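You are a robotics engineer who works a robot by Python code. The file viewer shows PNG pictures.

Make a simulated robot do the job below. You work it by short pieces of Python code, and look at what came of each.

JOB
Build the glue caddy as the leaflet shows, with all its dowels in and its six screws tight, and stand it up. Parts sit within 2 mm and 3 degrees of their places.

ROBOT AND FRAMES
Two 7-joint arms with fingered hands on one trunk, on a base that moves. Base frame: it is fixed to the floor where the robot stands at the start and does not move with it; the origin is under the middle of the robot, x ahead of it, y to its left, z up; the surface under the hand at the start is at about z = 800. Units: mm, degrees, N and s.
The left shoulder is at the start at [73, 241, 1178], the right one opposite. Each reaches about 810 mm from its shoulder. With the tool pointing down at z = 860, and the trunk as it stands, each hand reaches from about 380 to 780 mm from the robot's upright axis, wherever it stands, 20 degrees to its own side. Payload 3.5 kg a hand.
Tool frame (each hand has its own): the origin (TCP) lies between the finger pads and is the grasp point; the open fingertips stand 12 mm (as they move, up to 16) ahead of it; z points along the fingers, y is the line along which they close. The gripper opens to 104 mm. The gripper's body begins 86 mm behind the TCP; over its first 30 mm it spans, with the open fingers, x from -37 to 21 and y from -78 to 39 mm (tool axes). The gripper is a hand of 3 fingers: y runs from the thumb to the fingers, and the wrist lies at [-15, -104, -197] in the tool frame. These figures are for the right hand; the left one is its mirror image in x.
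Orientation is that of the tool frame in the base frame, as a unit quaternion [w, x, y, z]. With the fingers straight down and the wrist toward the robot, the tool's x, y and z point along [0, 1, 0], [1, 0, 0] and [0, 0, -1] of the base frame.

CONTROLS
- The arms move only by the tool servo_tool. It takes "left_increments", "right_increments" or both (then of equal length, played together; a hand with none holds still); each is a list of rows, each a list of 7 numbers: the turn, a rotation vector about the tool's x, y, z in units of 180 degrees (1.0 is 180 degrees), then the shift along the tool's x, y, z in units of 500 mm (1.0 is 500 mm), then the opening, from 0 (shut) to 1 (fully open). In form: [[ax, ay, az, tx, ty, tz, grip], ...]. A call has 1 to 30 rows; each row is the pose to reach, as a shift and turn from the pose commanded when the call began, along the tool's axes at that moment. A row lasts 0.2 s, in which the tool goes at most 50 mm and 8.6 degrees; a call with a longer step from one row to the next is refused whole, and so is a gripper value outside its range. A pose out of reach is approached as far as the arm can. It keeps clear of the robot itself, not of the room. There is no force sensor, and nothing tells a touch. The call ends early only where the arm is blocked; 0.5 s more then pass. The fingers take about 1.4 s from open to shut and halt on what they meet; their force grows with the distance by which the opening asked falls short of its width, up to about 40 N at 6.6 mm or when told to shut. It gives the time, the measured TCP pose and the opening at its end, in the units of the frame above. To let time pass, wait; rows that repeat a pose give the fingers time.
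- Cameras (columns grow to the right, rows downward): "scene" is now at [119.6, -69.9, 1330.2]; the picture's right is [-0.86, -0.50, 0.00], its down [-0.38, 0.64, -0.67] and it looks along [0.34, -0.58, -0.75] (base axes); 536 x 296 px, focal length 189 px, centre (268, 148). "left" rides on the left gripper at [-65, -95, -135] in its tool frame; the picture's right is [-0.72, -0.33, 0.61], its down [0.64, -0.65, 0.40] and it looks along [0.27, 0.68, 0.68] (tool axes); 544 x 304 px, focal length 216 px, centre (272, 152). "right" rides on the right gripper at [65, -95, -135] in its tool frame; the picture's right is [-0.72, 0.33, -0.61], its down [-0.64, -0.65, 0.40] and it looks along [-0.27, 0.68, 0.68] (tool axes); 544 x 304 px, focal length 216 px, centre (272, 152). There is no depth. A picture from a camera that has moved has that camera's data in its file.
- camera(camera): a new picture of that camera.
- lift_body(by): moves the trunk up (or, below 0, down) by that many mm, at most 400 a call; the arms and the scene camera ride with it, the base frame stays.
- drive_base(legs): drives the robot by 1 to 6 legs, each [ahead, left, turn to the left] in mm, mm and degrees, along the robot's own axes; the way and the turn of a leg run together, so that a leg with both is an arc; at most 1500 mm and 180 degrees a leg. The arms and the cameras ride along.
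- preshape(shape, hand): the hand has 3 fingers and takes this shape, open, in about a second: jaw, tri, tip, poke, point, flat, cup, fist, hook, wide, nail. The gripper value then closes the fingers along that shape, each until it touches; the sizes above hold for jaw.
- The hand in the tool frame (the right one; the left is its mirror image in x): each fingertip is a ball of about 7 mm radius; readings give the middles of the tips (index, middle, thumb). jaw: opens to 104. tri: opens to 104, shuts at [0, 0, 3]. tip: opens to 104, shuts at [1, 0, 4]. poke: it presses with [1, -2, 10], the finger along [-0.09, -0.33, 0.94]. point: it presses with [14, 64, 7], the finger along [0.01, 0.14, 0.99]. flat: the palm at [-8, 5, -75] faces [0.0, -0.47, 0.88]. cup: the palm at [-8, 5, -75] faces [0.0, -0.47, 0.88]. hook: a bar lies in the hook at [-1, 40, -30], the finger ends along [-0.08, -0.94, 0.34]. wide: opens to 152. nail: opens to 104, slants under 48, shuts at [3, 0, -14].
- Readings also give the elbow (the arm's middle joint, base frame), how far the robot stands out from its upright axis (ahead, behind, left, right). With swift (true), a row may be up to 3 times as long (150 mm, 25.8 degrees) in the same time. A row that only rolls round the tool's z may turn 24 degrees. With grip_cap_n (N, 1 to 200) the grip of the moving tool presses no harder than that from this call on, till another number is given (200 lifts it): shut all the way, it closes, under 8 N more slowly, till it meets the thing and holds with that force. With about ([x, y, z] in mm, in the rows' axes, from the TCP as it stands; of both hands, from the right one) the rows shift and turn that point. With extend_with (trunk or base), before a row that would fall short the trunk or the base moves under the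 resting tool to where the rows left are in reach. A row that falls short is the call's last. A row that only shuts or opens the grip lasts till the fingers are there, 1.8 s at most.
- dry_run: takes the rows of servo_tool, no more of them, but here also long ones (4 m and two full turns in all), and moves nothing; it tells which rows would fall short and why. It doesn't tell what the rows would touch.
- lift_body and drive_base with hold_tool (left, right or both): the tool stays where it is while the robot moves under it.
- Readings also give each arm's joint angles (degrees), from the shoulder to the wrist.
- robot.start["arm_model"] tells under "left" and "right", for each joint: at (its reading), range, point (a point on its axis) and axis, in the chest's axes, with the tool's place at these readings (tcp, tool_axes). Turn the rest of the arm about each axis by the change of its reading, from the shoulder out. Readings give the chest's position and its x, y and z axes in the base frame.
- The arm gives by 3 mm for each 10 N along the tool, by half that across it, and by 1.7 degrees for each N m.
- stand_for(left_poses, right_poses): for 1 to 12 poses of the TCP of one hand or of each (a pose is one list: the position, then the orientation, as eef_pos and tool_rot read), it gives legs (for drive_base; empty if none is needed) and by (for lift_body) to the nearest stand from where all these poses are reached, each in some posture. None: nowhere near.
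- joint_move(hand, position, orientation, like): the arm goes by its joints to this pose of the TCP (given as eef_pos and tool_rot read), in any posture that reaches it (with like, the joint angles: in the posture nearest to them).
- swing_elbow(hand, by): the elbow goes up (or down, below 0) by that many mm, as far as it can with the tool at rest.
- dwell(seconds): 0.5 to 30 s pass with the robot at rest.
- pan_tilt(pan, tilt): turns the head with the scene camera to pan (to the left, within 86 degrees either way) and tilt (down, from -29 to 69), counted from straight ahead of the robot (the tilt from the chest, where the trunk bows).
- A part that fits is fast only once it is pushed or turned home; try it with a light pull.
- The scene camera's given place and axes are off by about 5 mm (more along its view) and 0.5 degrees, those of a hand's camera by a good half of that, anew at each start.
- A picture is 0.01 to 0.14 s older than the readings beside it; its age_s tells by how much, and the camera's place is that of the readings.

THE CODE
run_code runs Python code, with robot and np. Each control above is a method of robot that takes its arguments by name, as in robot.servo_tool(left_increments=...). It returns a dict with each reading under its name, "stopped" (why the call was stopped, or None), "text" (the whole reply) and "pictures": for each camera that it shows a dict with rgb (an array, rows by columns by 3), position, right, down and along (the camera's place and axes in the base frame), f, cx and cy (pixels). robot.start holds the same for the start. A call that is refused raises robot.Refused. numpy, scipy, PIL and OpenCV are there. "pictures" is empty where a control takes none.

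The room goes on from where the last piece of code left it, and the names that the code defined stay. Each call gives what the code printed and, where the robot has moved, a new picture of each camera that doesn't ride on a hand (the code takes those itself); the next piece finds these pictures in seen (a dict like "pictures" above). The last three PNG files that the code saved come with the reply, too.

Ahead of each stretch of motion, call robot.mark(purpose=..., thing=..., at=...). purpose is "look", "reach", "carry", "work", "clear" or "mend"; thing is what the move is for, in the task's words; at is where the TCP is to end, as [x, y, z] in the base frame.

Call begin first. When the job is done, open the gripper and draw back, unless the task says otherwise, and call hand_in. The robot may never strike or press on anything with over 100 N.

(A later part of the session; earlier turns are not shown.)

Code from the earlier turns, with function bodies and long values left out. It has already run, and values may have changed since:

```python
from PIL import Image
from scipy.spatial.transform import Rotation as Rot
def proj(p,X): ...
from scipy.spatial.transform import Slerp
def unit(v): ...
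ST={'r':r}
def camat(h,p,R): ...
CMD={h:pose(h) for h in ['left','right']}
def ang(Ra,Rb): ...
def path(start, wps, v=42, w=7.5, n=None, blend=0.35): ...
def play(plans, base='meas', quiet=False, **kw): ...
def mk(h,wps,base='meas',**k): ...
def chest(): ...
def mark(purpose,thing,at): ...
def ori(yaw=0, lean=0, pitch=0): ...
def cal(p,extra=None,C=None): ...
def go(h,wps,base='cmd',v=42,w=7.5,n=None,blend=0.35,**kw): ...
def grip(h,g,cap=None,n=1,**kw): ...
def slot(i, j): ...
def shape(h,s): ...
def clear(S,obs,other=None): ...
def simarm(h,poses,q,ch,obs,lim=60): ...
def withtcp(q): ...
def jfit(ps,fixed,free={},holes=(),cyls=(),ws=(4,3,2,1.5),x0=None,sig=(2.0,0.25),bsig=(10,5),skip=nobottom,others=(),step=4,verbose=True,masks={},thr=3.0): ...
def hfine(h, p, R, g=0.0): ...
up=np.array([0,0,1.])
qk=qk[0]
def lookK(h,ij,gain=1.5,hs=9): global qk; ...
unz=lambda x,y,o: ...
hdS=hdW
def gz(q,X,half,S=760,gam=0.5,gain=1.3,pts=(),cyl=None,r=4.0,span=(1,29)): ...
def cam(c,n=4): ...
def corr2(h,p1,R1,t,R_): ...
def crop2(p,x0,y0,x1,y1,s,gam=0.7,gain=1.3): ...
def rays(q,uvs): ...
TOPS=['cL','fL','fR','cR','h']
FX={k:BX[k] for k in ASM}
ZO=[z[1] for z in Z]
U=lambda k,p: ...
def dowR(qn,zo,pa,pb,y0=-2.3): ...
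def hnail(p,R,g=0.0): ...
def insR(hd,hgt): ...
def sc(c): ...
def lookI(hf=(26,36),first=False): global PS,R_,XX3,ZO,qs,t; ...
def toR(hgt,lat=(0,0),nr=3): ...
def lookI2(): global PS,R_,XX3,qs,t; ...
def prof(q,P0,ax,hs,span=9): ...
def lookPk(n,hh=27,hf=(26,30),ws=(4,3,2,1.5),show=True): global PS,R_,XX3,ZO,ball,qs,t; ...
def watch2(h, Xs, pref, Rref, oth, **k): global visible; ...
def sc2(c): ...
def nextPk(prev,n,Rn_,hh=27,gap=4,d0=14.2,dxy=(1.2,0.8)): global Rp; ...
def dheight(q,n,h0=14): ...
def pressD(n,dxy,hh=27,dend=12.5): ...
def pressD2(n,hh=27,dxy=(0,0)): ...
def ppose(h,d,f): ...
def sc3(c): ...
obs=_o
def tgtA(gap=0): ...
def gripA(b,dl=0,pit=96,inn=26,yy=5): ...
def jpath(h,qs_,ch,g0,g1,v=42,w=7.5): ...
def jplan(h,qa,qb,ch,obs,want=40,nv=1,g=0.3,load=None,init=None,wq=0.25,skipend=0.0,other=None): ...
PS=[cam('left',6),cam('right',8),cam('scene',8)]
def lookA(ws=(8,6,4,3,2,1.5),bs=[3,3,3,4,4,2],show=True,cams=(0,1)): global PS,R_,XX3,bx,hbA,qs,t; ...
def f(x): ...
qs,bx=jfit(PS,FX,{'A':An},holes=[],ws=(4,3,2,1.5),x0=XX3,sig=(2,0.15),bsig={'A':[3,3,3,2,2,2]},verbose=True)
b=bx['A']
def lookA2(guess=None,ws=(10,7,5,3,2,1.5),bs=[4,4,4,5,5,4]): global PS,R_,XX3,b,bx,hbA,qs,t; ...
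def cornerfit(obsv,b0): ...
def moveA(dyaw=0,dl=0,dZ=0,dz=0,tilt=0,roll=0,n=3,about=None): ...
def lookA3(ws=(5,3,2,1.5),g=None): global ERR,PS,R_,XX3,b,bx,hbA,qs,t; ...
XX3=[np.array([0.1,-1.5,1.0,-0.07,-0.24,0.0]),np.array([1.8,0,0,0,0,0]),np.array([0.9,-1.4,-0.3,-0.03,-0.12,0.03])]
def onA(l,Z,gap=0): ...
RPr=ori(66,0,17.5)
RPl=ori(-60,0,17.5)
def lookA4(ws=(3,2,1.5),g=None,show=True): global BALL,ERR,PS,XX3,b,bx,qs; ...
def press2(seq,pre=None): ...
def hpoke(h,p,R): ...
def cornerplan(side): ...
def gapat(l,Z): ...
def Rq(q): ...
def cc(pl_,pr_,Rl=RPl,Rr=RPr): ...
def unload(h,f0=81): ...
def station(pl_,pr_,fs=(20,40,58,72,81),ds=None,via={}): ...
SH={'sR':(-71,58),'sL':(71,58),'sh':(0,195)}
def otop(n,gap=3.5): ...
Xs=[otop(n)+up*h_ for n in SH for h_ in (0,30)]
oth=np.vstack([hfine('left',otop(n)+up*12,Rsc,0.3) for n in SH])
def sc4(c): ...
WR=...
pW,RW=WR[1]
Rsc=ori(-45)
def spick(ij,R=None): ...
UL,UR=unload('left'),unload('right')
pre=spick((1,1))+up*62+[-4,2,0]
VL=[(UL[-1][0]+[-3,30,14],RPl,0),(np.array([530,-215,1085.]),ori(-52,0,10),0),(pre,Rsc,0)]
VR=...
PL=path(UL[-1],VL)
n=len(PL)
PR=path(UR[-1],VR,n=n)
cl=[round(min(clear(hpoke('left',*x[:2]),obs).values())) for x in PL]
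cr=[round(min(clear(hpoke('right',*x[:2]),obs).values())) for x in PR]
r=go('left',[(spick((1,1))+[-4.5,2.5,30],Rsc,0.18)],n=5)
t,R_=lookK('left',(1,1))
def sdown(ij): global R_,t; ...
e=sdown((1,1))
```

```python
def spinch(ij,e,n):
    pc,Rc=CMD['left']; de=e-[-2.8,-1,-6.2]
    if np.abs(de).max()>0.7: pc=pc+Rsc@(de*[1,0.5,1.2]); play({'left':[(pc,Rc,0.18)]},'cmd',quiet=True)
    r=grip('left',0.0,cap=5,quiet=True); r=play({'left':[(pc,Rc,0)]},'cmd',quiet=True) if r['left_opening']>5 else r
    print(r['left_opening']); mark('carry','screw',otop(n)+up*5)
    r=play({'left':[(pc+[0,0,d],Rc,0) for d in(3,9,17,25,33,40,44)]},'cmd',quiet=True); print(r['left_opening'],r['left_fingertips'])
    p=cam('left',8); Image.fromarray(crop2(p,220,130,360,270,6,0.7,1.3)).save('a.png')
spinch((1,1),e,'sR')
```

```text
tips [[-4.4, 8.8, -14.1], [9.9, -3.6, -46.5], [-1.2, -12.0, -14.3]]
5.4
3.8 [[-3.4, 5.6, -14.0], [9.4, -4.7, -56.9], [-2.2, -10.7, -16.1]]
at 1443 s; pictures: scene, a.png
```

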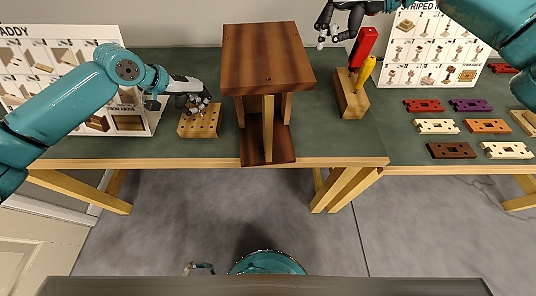

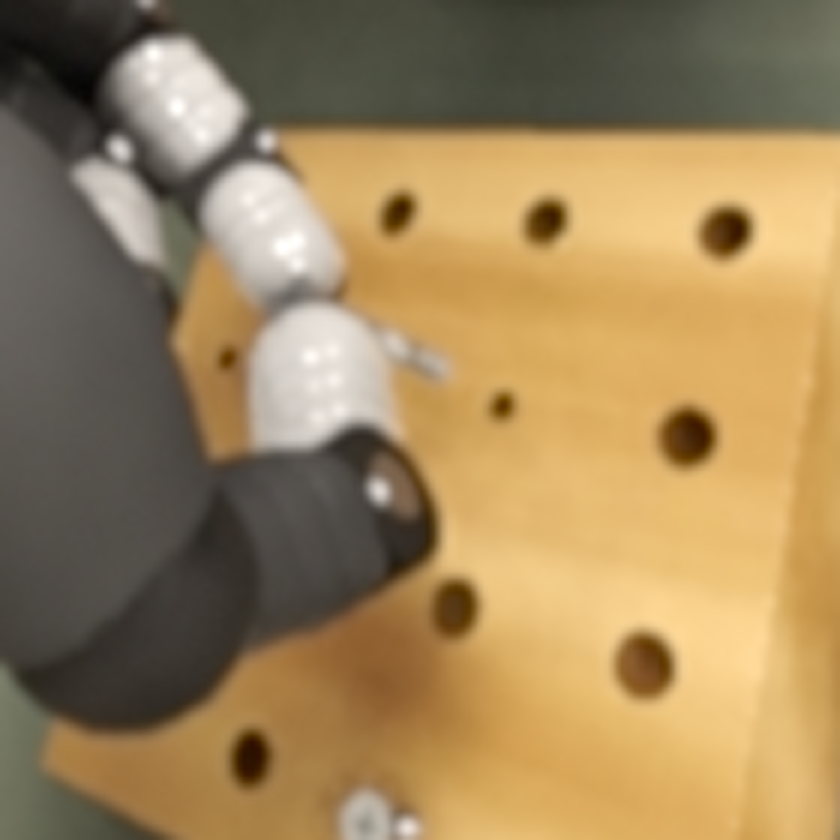

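```python
def scarry(n,pix=None):
    global tpS,hdS
    hdS=np.array([-2.8,-2.5,-18.5]); tpS=np.array([-3,-5.5,20.5])
    p0=CMD['left'][0]; ps=otop(n)+up*11-Rsc@tpS+[-1.5,0,-1]; load=np.array([[*tpS,3],[*(tpS*.5+hdS*.5),3]])
    W=[(np.array([p0[0]+2,-190,1030.]),Rsc,0.0),(np.array([(p0[0]+ps[0])/2,-252,1150.]),Rsc,0.0)]+([(ps+[-2,25,22],Rsc,0.0)] if ps[1]<-330 else [])+[(ps,Rsc,0.0)]
    PL=mk('left',W,'cmd'); q=simarm('left',PL,np.array(ST['r']['left_joint angles']),chest(),obs,lim=25)
    cl=[round(min(clear(np.vstack([hfine('left',*x),np.c_[x[0]+load[:,:3]@x[1].T,load[:,3]]]),obs).values())) for x in PL]; print(cl); assert min(cl)>5 and q[5]<0
    r=play({'left':PL},'cmd'); print('short' in r['text'],r['left_fingertips'])
def lookSc(n,hf=(26,22),fit=True,ws=(4,3,2,1.5),gains=(1.25,1.3),c=14):
    global qs,PS,ZO,t,R_,XX3,b
    PS=[cam('left',12),cam('right',12),cam('scene',8)]
    if fit: qs,bx=jfit(PS,FX,{'A':b},holes=[],ws=ws,x0=XX3,sig=(2,0.15),bsig={'A':[0.3,0.3,2,1,1,0.1]},verbose=False); XX3=[q['x'] for q in qs]; b=bx['A']
    else: qs=[dict(withtcp(cal(p,x)),x=x) for p,x in zip(PS,XX3)]
    t,R_=qs[0]['tcp']; X=b[0]+b[1]@[SH[n][0],SH[n][1]-105,9]
    print('gaps',[round(gapat(*SH[k]),1) for k in SH],'tip-hole',(t+R_@tpS-X).round(2),'cmd-true',(CMD['left'][0]-t).round(2))
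    Z=[gz(q,X+up*c,k,S=784,gam=0.75,gain=g_,pts=[X,t+R_@tpS,t+R_@hdS]) for q,k,g_ in zip(qs,hf,gains)]; ZO=[z[1] for z in Z]
    Image.fromarray(np.hstack([z[0] for z in Z])).save('a.png'); return X
scarry('sR'); Xh=lookSc('sR',hf=(30,36),c=22)
```

```text
n 13 err 0.0 jm 23 [100.   3. -59.  68.  68. -84.  16.] sw 63 elbow [ 327. -152. 1186.] {}
[22, 62, 59, 54, 46, 41, 41, 37, 34, 32, 30, 19, 7]
left p [ 528.79 -438.86 1120.2 ] z [-0.  0. -1.] y [ 0.71 -0.71 -0.  ] open 1.7 cmd-meas [-1.75 -2.63 -0.  ] 0.26 q [99.6, 2.9, -58.1, 68.4, 67.3, -84.3, 15.3]
t 1445.8 stopped None
False [[-3.4, 5.6, -14.0], [9.9, -2.5, -54.5], [-2.3, -9.3, -15.3]]
gaps [np.float64(4.1), np.float64(3.3), np.float64(3.7)] tip-hole [0.82 1.9  9.84] cmd-true [-2.37 -2.47 -0.38]
at 1446 s; pictures: scene, a.png
```

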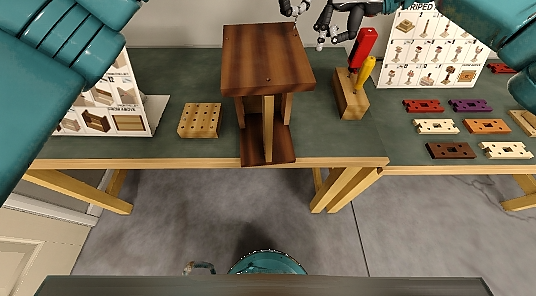

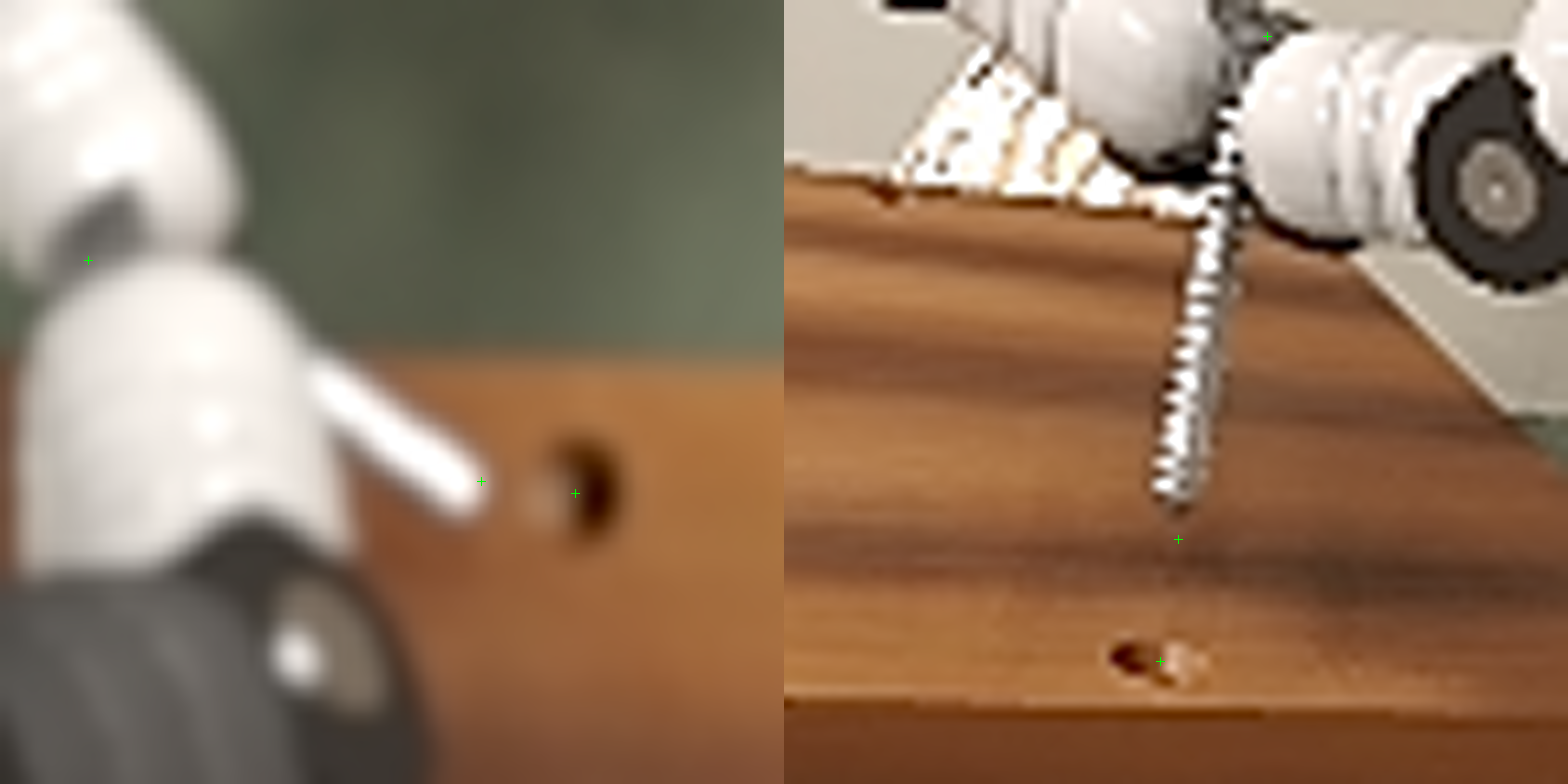

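```python
def smeas(tl_,tr_,ul,ur,hl=None,hr=None,n=None):
    global tpS,axS
    uvs=[unz(*tl_,ZO[0]),unz(tr_[0]-784,tr_[1],ZO[1])]; up2_=[unz(*ul,ZO[0]),unz(ur[0]-784,ur[1],ZO[1])]
    def tri2(uv):
        M=np.zeros((3,3)); y=np.zeros(3)
        for q,u_ in zip(qs,uv): d=rays(q,[u_])[0]; Pm=np.eye(3)-np.outer(d,d); M+=Pm; y+=Pm@q['position']
        return np.linalg.solve(M,y)
    T_=tri2(uvs); ns=[np.cross(rays(q,[a])[0],rays(q,[c])[0]) for q,a,c in zip(qs,uvs,up2_)]; ax=unit(np.cross(*ns)); ax*=-np.sign(ax[2])
    H_=tri2([unz(*hl,ZO[0]),unz(hr[0]-784,hr[1],ZO[1])]) if hl else Xh
    tpS=R_.T@(T_-t); axS=R_.T@ax; print('tip',tpS.round(1),'axis world',ax.round(3),'tip-hole',(T_-H_).round(2),'hole-model',(H_-Xh).round(2)); return H_
def sto(H_,hgt,nr=3,lat=(0,0)):
    dR=Rot.align_vectors([-up],[R_@axS])[0].as_matrix(); R1=dR@R_; p1=H_+[lat[0],lat[1],hgt]-R1@tpS
    pc,Rc=corr2('left',p1,R1,t,R_); go('left',[(pc,Rc,0.0)],n=nr,quiet=True)
Hs=smeas((472,498),(1172,508),(325,383),(1226,200),(574,491),(1160,663))
sto(Hs,2.5); Xh=lookSc('sR',hf=(20,22),c=6,fit=False)
```

```text
tip [ 28.7 -14.7  46. ] axis world [-0.04  0.15 -0.99] tip-hole [ 0.3   9.84 13.76] hole-model [ 16.37  21.01 -29.43]
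gaps [np.float64(4.1), np.float64(3.3), np.float64(3.7)] tip-hole [ 13.95  17.85 -27.77] cmd-true [-0.08  0.44  0.32]
at 1447 s; pictures: scene, a.png
```

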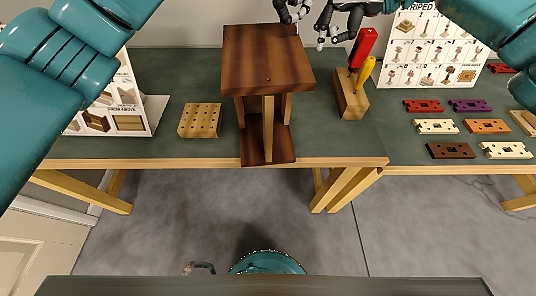

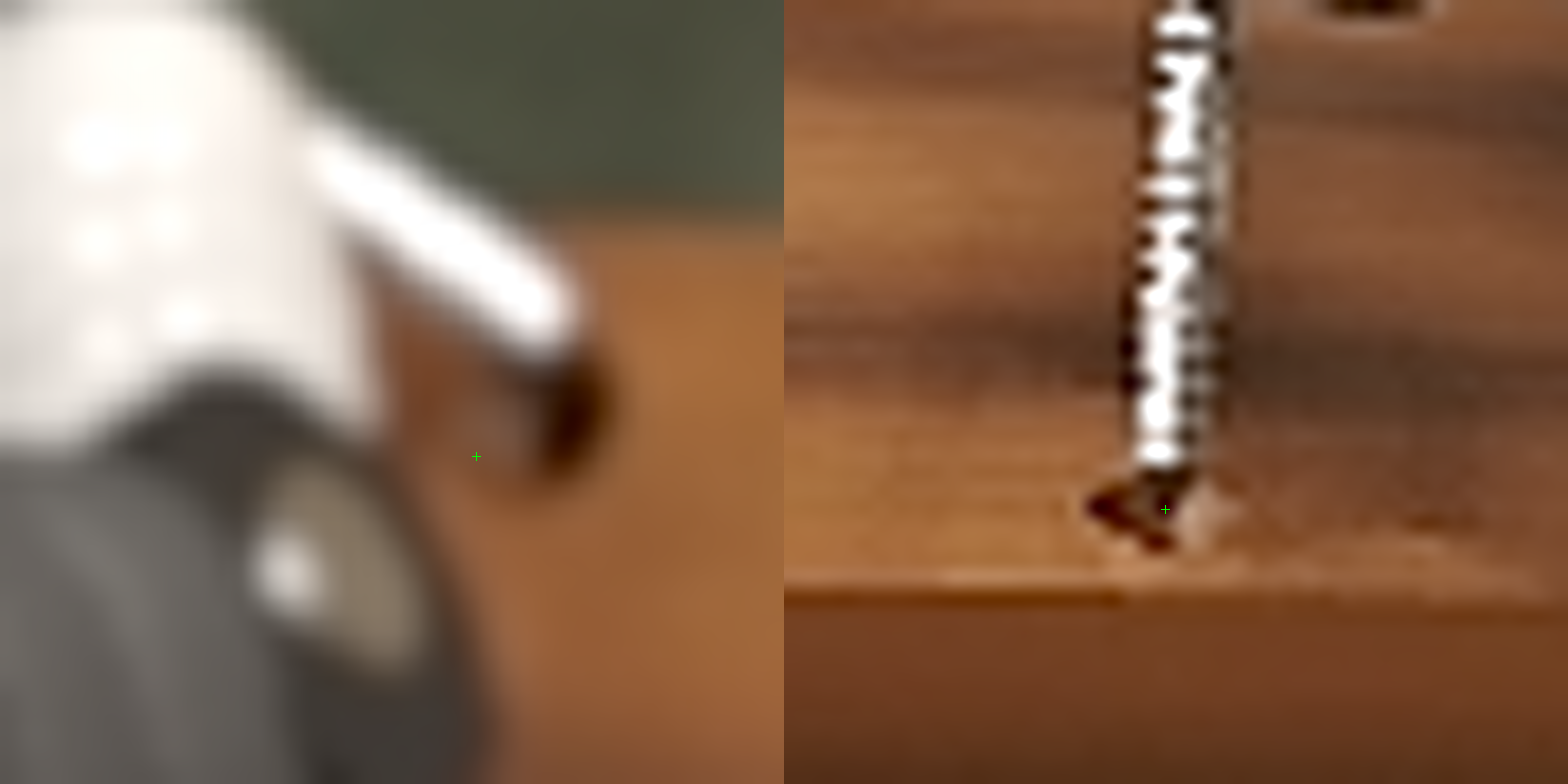

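```python
def tri2(uv):
    M=np.zeros((3,3)); y=np.zeros(3)
    for q,u_ in zip(qs,uv): d=unit(rays(q,[u_])[0]); Pm=np.eye(3)-np.outer(d,d); M+=Pm; y+=Pm@q['position']
    return np.linalg.solve(M,y)
def smeas(tl_,tr_,ul,ur,hl,hr):
    global tpS,axS
    U=lambda a,c:[unz(*a,ZO[0]),unz(c[0]-784,c[1],ZO[1])]; uvs,up2_=U(tl_,tr_),U(ul,ur)
    T_=tri2(uvs); ns=[np.cross(rays(q,[a])[0],rays(q,[c])[0]) for q,a,c in zip(qs,uvs,up2_)]; ax=unit(np.cross(*ns)); ax*=-np.sign(ax[2]); H_=tri2(U(hl,hr))
    tpS=R_.T@(T_-t); axS=R_.T@ax; print('tip',tpS.round(1),'axis world',ax.round(3),'tip-hole',(T_-H_).round(2),'hole-model',(H_-Xh).round(2))
    assert np.linalg.norm(H_-Xh)<8 and np.linalg.norm(tpS-[-3,-6,20])<8; return H_
Hs=smeas((553,322),(1170,478),(330,170),(1197,50),(540,415),(1163,510))
```

```text
tip [-1.7 -5.3 18.7] axis world [ 0.02 -0.06 -1.  ] tip-hole [-0.69 -3.32  2.85] hole-model [-1.35 -2.32  0.22]
at 1447 s; pictures: none, as the robot has not moved
```

```python
def sin1(H_,dep=5):
    dR=Rot.align_vectors([-up],[R_@axS])[0].as_matrix(); R1=dR@R_; pc,Rc=corr2('left',H_-R1@tpS,R1,t,R_)
    mark('work','screw',pc-up*20)
    play({'left':[(pc+up*2.2,Rc,0),(pc,Rc,0),(pc-up*dep*0.5,Rc,0),(pc-up*dep,Rc,0)]},'cmd',quiet=True)
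sin1(Hs+[0.1,0.3,0]); Xh=lookSc('sR',hf=(22,30),c=12,fit=False)
```

```text
gaps [np.float64(4.1), np.float64(3.3), np.float64(3.7)] tip-hole [-0.72 -0.78 -5.55] cmd-true [-0.61 -0.72  1.09]
at 1448 s; pictures: scene, a.png
```

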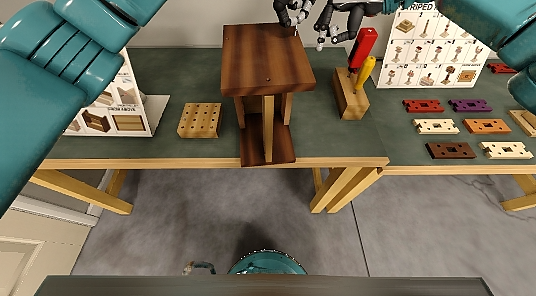

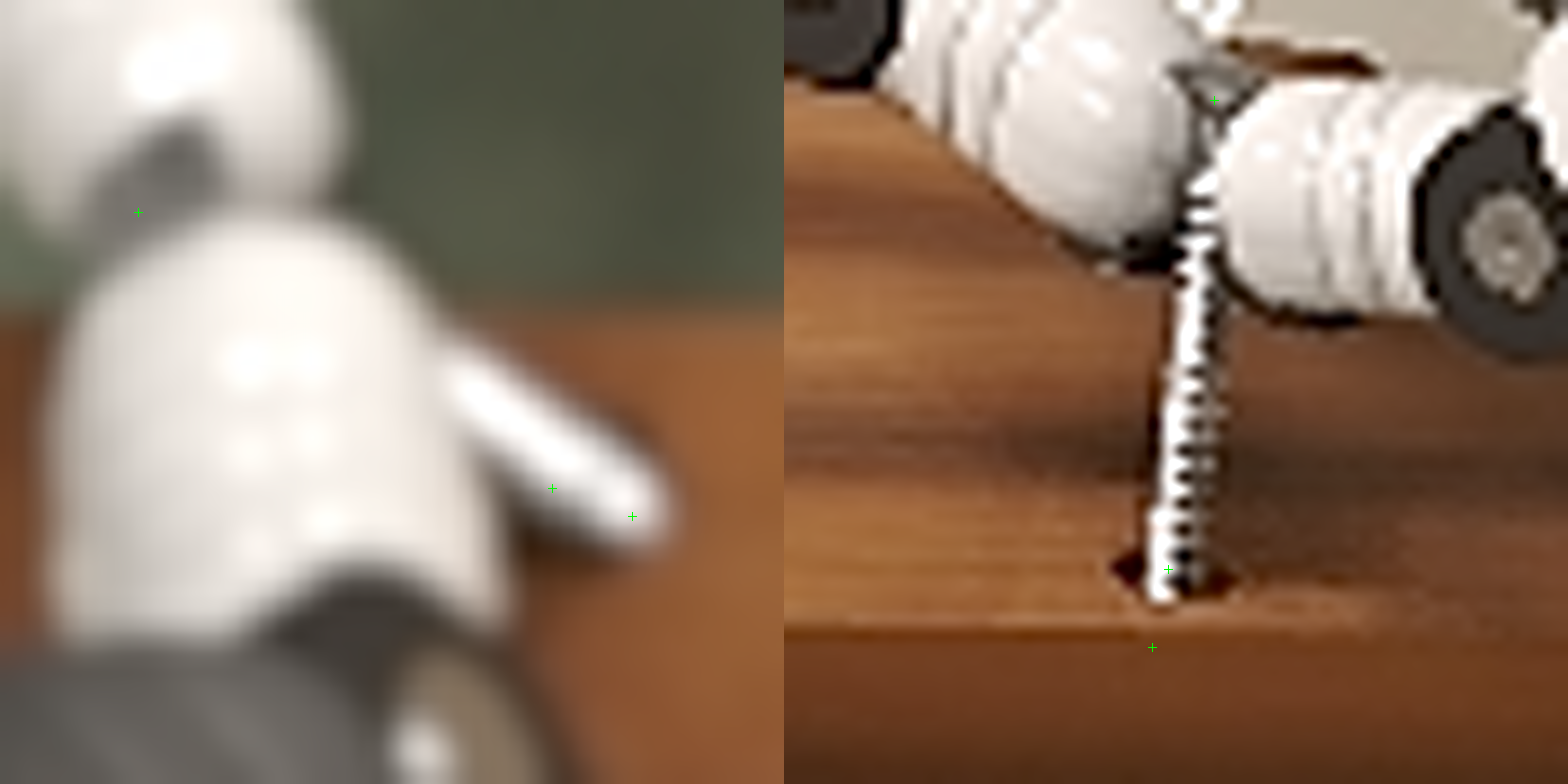

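```python
def sin2(n,d=15.5):
    pc,Rc=CMD['left']; r=play({'left':[(pc-up*d*k/4,Rc,0) for k in (1,2,3,4)]},'cmd',quiet=True); print(r['left_opening'],r['left_fingertips'])
    return lookSc(n,hf=(24,26),c=10,fit=False)
Xh=sin2('sR')
```

```text
1.5 [[-4.9, 4.9, -14.1], [9.9, -2.5, -54.5], [-1.8, -11.0, -14.9]]
gaps [np.float64(4.1), np.float64(3.3), np.float64(3.7)] tip-hole [ -1.13  -1.9  -21.21] cmd-true [-0.18  0.36  1.24]
at 1449 s; pictures: scene, a.png
```

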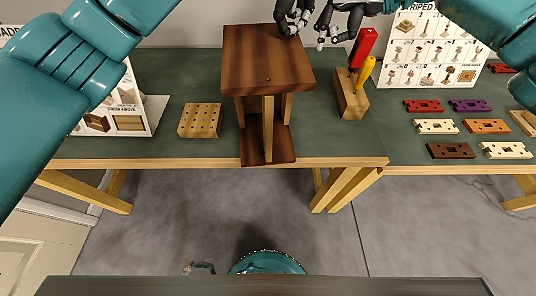

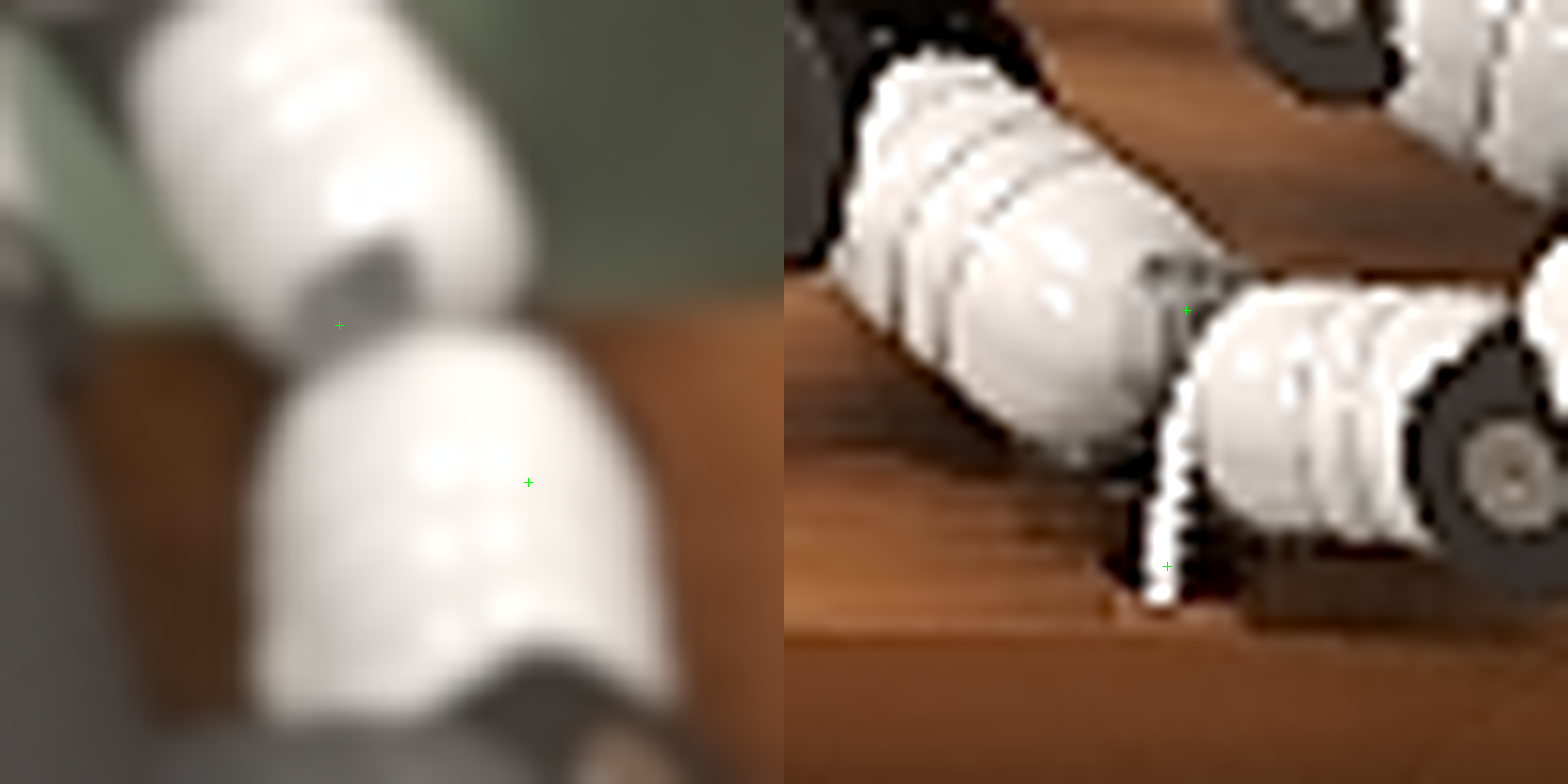

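```python
def sfetch(prev,ij):
    global t,R_
    pl,Rl=CMD['left']; mark('clear','screw',pl+up*30)
    grip('left',0.2,quiet=True); obs['s'+prev]=(otop(prev)+up*10,np.eye(3),(9,9,20))
    pre=spick(ij)+[-4,1.5,30]
    W=[(pl+up*32,Rl,0.2)]+([(np.array([(pl[0]+pre[0])/2,-262,1135.]),Rsc,0.2)] if pl[1]<-330 else [(np.array([pl[0]*0.7+pre[0]*0.3,-245,1128.]),Rsc,0.2)])+[(np.array([pre[0]+2,min(pre[1],-140)-12,1010.]),Rsc,0.19),(pre,Rsc,0.18)]
    PL=mk('left',W,'cmd'); q=simarm('left',PL,np.array(ST['r']['left_joint angles']),chest(),obs,lim=20)
    cl=[round(min(clear(hfine('left',x[0]-x[1][:,2]*15,x[1],x[2]),obs).values())) for x in PL]; print(cl); assert min(cl[1:])>5 and q[5]<0
    mark('reach','screw',spick(ij)); r=play({'left':PL},'cmd'); print('short' in r['text'])
    t,R_=lookK('left',ij); pr_=cal(cam('right',8),XX3[1]); Image.fromarray(gz(pr_,otop(prev)+up*8,24,S=520,gam=0.8,gain=1.1,pts=[otop(prev),otop(prev)+up*15])[0]).save('a.png')
sfetch('sR',(3,2))
```

```text
tips [[-3.1, 16.7, -13.6], [8.9, -3.3, -51.2], [-2.0, -17.5, -15.0]]
 n 14 err 0.0 jm 27 [ 64.  39. -51.  74.  74. -62. -24.] sw 62 elbow [ 241.   30. 1040.] {'Kp': (14, 13), 'ssR': (14, 0)}
[8, 22, 41, 45, 44, 34, 34, 46, 65, 80, 88, 72, 32, 14]
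left p [ 566.07 -144.57  857.1 ] z [-0.  0. -1.] y [ 0.71 -0.71 -0.  ] open 20.6 cmd-meas [ 1.68 -1.65  2.1 ] 0.27 q [64.9, 39.2, -52.0, 73.9, 75.0, -61.5, -23.4]
t 1453.6 stopped None
False
left [-1.38 -0.85  3.93 -0.5  -0.36 -0.63] [(106, 0.12), (18, 0.08), 0]
slot in tool [-2.91  0.2  21.44] cmd-true [-3.25  0.52  2.57] [[-3.1, 16.7, -13.6], [8.9, -3.8, -47.7], [-2.9, -17.6, -14.9]]
at 1454 s; pictures: scene, b.png, a.png
```

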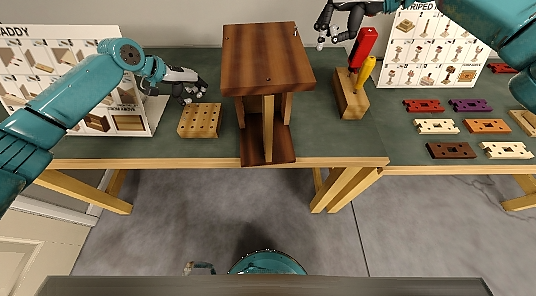

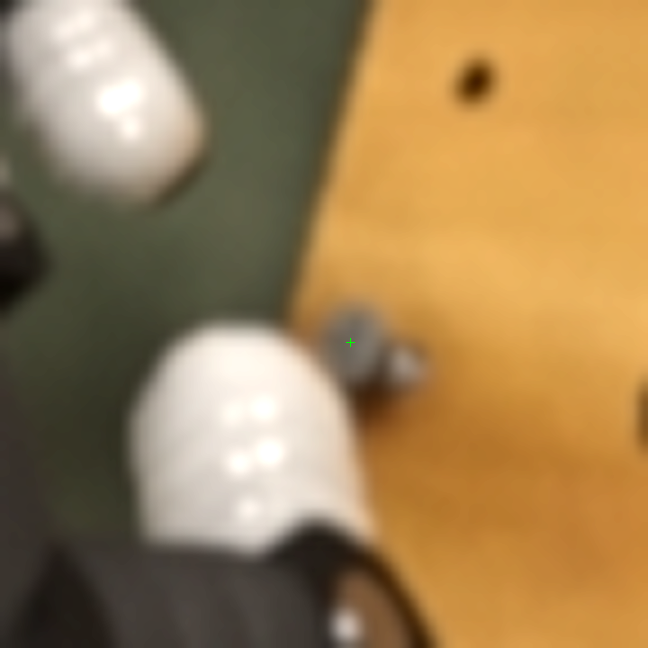

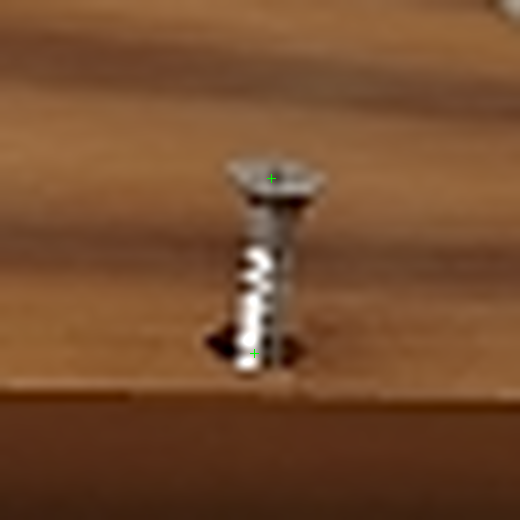

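```python
e=sdown((3,2)); print(e)
assert np.abs(e-[-2.8,-1,-6]).max()<3
spinch((3,2),e,'sL')
```

```text
left [-0.49 -2.43  3.55 -0.56 -0.37 -0.68] [(105, 0.16), (16, 0.1), 0]
slot in tool [-2.58 -0.66 -4.68] cmd-true [-2.84  0.43  1.56] [[-3.1, 16.7, -13.6], [8.9, -3.8, -47.7], [-2.9, -17.6, -14.9]]
[-2.58 -0.66 -4.68]
tips [[-3.7, 7.5, -14.2], [9.2, -3.9, -52.1], [-3.0, -10.9, -15.9]]
3.9
1.7 [[-3.7, 5.9, -14.3], [7.8, -3.1, -56.9], [-3.4, -9.7, -15.8]]
at 1459 s; pictures: scene, b.png, a.png
```

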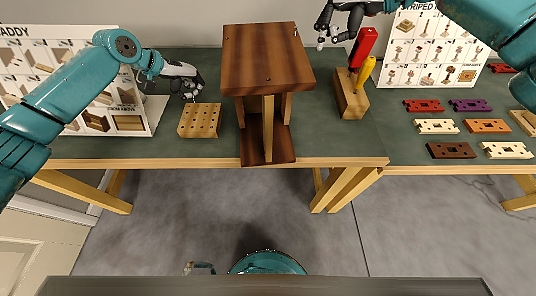

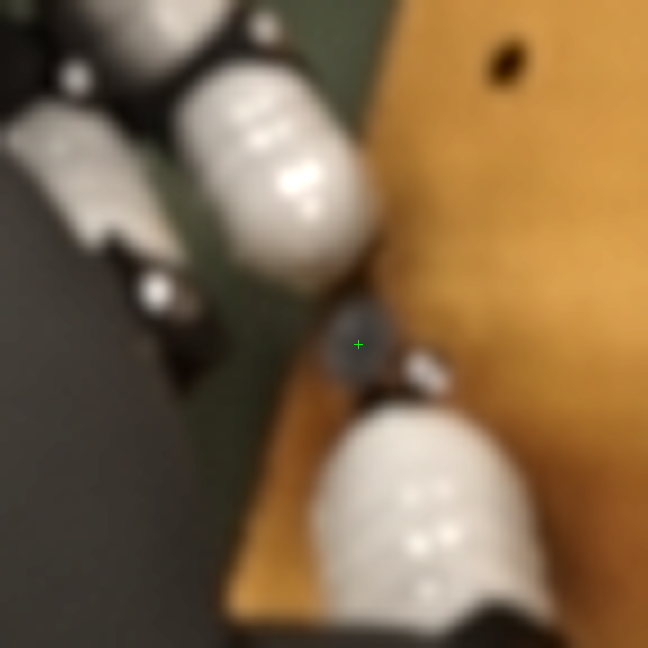

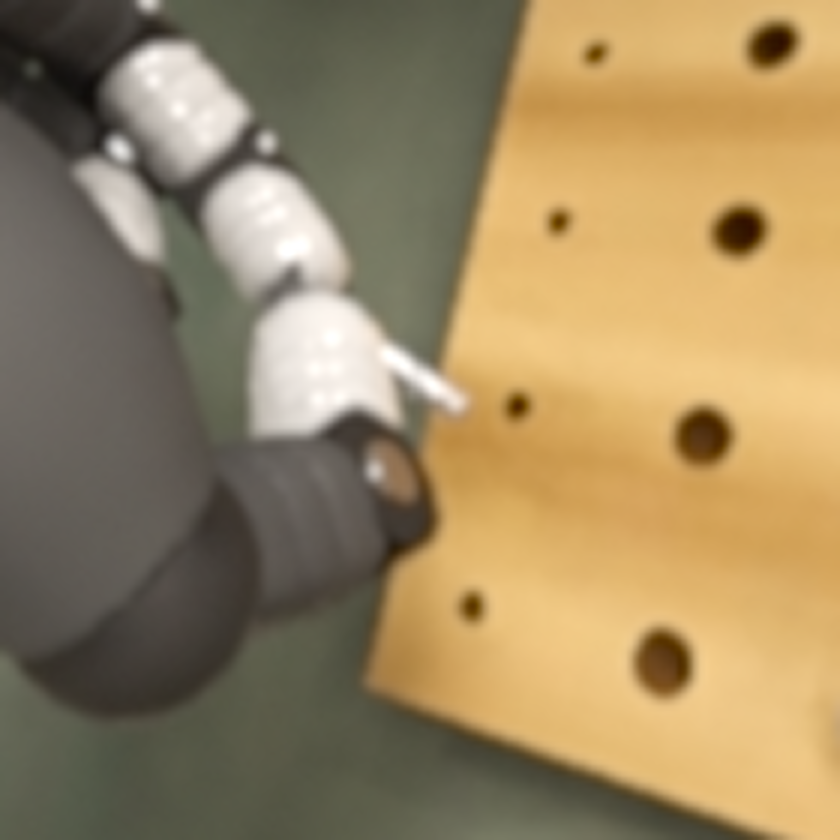

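```python
scarry('sL'); Xh=lookSc('sL',hf=(30,25),c=20)
```

```text
n 10 err 0.0 jm 24 [ 94.  25. -52.  88.  74. -89.  12.] sw 59 elbow [ 308.  -34. 1158.] {}
[23, 62, 69, 58, 47, 38, 40, 43, 16, 7]
left p [ 512.49 -299.36 1118.9 ] z [-0.  0. -1.] y [ 0.7  -0.71 -0.  ] open 1.6 cmd-meas [-0.38 -0.91  1.3 ] 0.4 q [94.0, 25.4, -52.3, 88.2, 74.8, -89.2, 11.3]
t 1461.1 stopped None
False [[-3.7, 5.9, -14.3], [7.8, -3.1, -56.9], [-2.9, -9.5, -16.6]]
gaps [np.float64(4.0), np.float64(3.4), np.float64(3.7)] tip-hole [ 0.78  0.79 10.67] cmd-true [-2.77 -1.41 -0.59]
at 1461 s; pictures: scene, a.png
```

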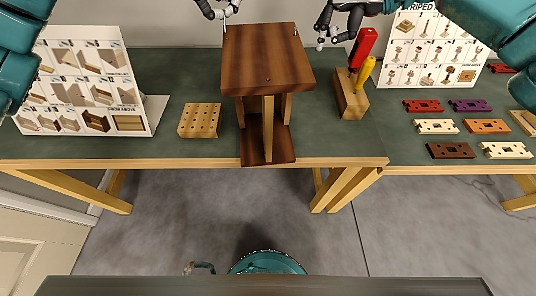

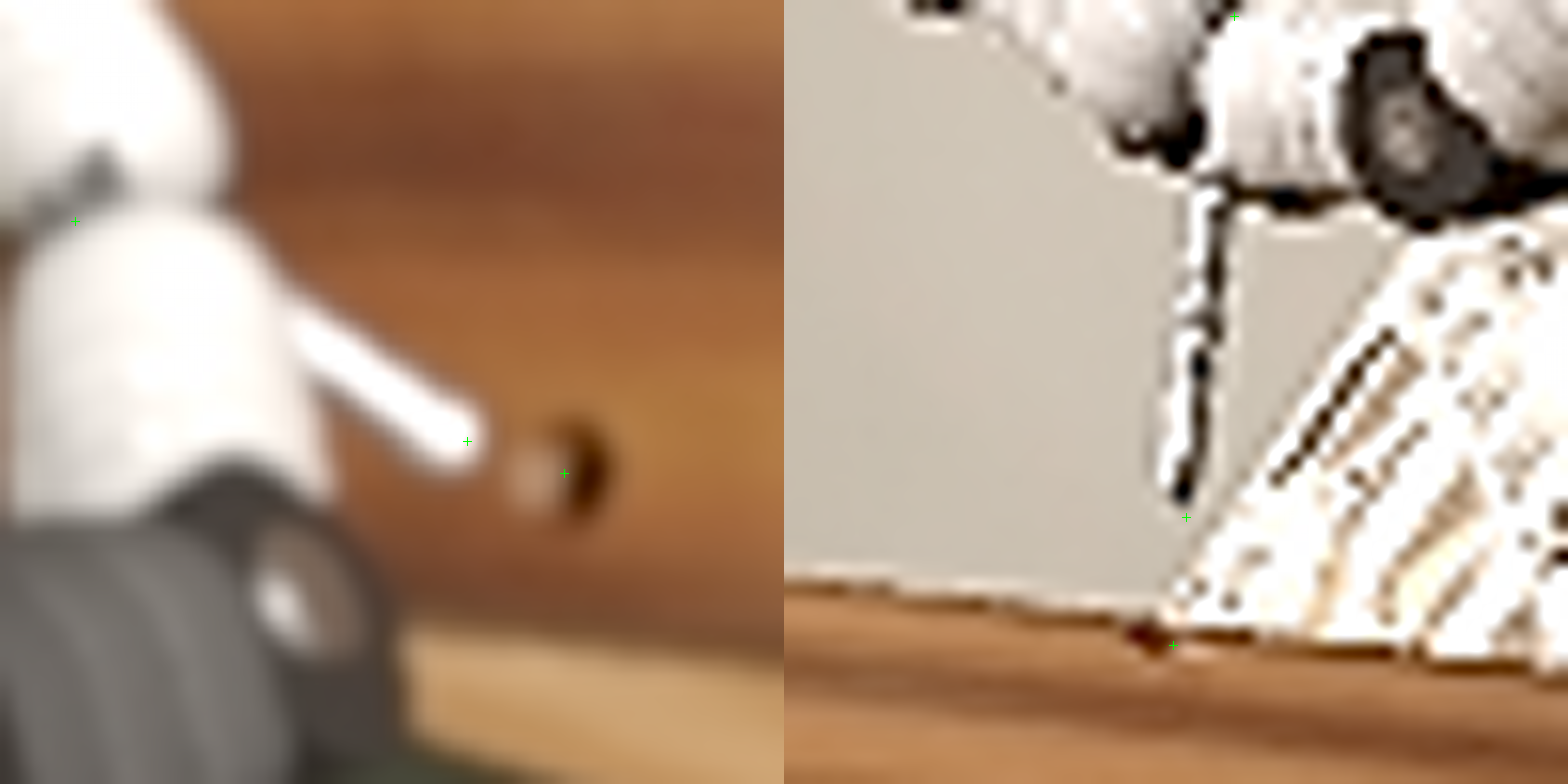

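```python
Hs=smeas((462,444),(1178,503),(300,328),(1214,200),(562,473),(1170,645))
def sin1(H_,dep=5,hs=(6,2.2)):
    dR=Rot.align_vectors([-up],[R_@axS])[0].as_matrix(); R1=dR@R_; pc,Rc=corr2('left',H_-R1@tpS,R1,t,R_); print(ang(dR,np.eye(3)))
    mark('work','screw',pc-up*20)
    play({'left':[(pc+up*h_,Rc,0) for h_ in hs]+[(pc,Rc,0),(pc-up*dep*0.5,Rc,0),(pc-up*dep,Rc,0)]},'cmd',quiet=True)
assert np.degrees(np.arccos(-(R_@axS)[2]))<8.4
sin1(Hs); Xh=lookSc('sL',hf=(22,22),c=12,fit=False)
```

```text
tip [-3.1 -6.2 19.4] axis world [-0.08  0.13 -0.99] tip-hole [ 0.33  1.17 11.64] hole-model [-0.1   0.03  0.08]
Traceback (most recent call last):
  File "code933", line 6, in <module>
    assert np.degrees(np.arccos(-(R_@axS)[2]))<8.4
           ^^^^^^^^^^^^^^^^^^^^^^^^^^^^^^^^^^^^^^^
AssertionError
at 1461 s; pictures: none, as the robot has not moved
```

```python
axS=unit(0.75*unit(tpS-hdS)+0.25*axS)
sin1(Hs); Xh=lookSc('sL',hf=(22,22),c=12,fit=False)
```

```text
6.251868522361891
gaps [np.float64(4.0), np.float64(3.4), np.float64(3.7)] tip-hole [ 1.95  0.79 -6.69] cmd-true [-4.91 -2.25  1.2 ]
at 1462 s; pictures: scene, a.png
```

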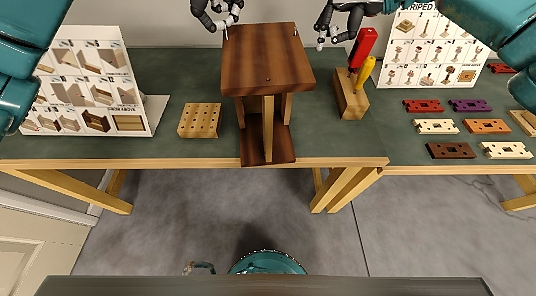

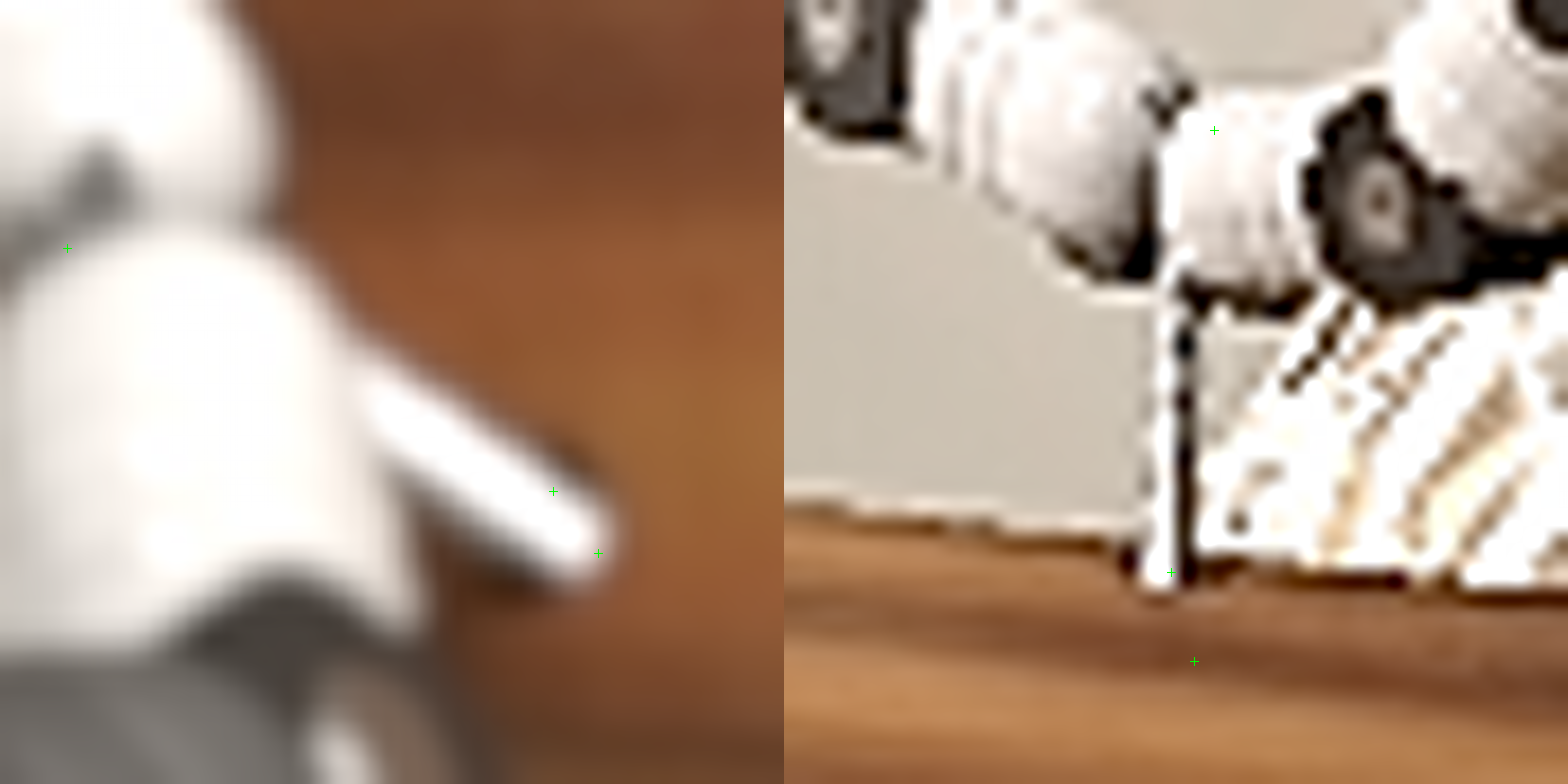

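```python
def sin2(n,d=15.5,lat=(0,0),hf=(24,26)):
    pc,Rc=CMD['left']; r=play({'left':[(pc-up*d*k/4+np.array([lat[0],lat[1],0])*k/4,Rc,0) for k in (1,2,3,4)]},'cmd',quiet=True); print(r['left_opening'],r['left_fingertips'])
    return lookSc(n,hf=hf,c=10,fit=False)
Xh=sin2('sL',15,lat=(1.2,0),hf=(24,18))
```

```text
1.6 [[-3.7, 5.9, -14.3], [7.8, -3.1, -56.9], [-2.9, -9.5, -16.6]]
gaps [np.float64(4.0), np.float64(3.4), np.float64(3.7)] tip-hole [  0.54   0.86 -21.7 ] cmd-true [-2.31 -2.29  1.21]
at 1464 s; pictures: scene, a.png
```

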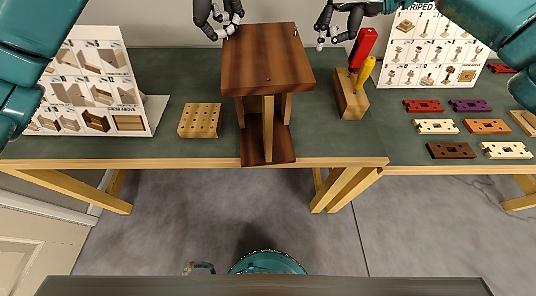

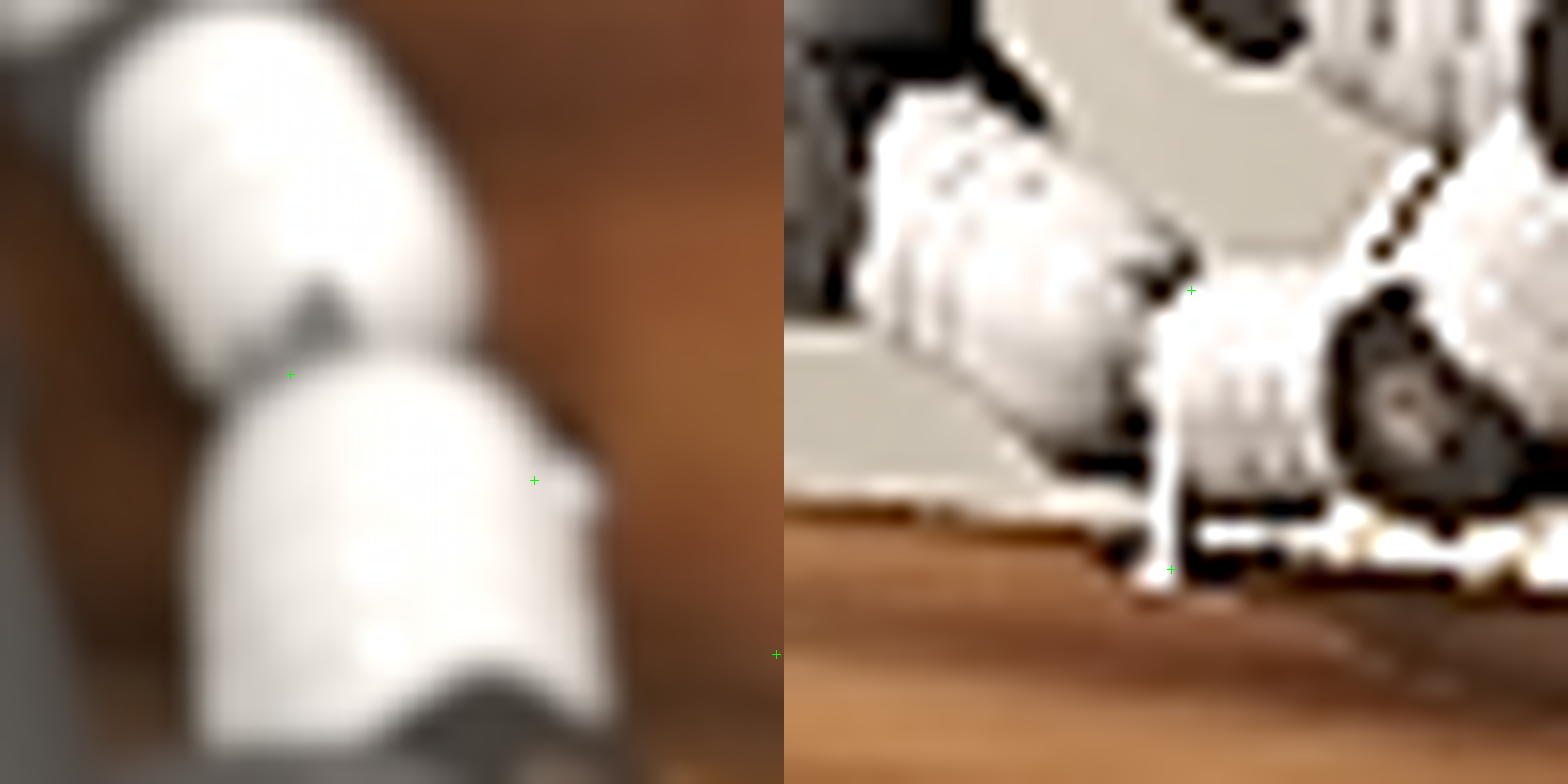

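```python
sfetch('sL',(1,3))
```

```text
tips [[-2.7, 16.9, -14.3], [7.7, -3.2, -49.0], [-3.7, -18.9, -15.6]]
 n 11 err 0.0 jm 25 [ 57.  52. -49.  91.  76. -59. -18.] sw 69 elbow [ 189.   82. 1044.] {'Kp': (15, 10), 'ssL': (13, 0)}
[7, 21, 37, 47, 58, 78, 94, 105, 70, 31, 14]
left p [ 508.7  -116.73  858.4 ] z [-0.  0. -1.] y [ 0.7  -0.71 -0.  ] open 19.7 cmd-meas [-1.41 -0.43  0.8 ] 0.34 q [56.7, 51.3, -48.6, 90.7, 76.3, -60.4, -18.8]
t 1467.6 stopped None
False
left [-0.49 -1.89  4.16 -0.21 -0.23 -0.59] [(74, 0.19), (10, 0.14), 0]
slot in tool [-3.74 -2.1  22.53] cmd-true [-5.5   1.47  1.49] [[-2.5, 17.7, -13.1], [7.5, -3.8, -47.5], [-3.7, -18.9, -15.6]]
at 1468 s; pictures: scene, b.png, a.png
```

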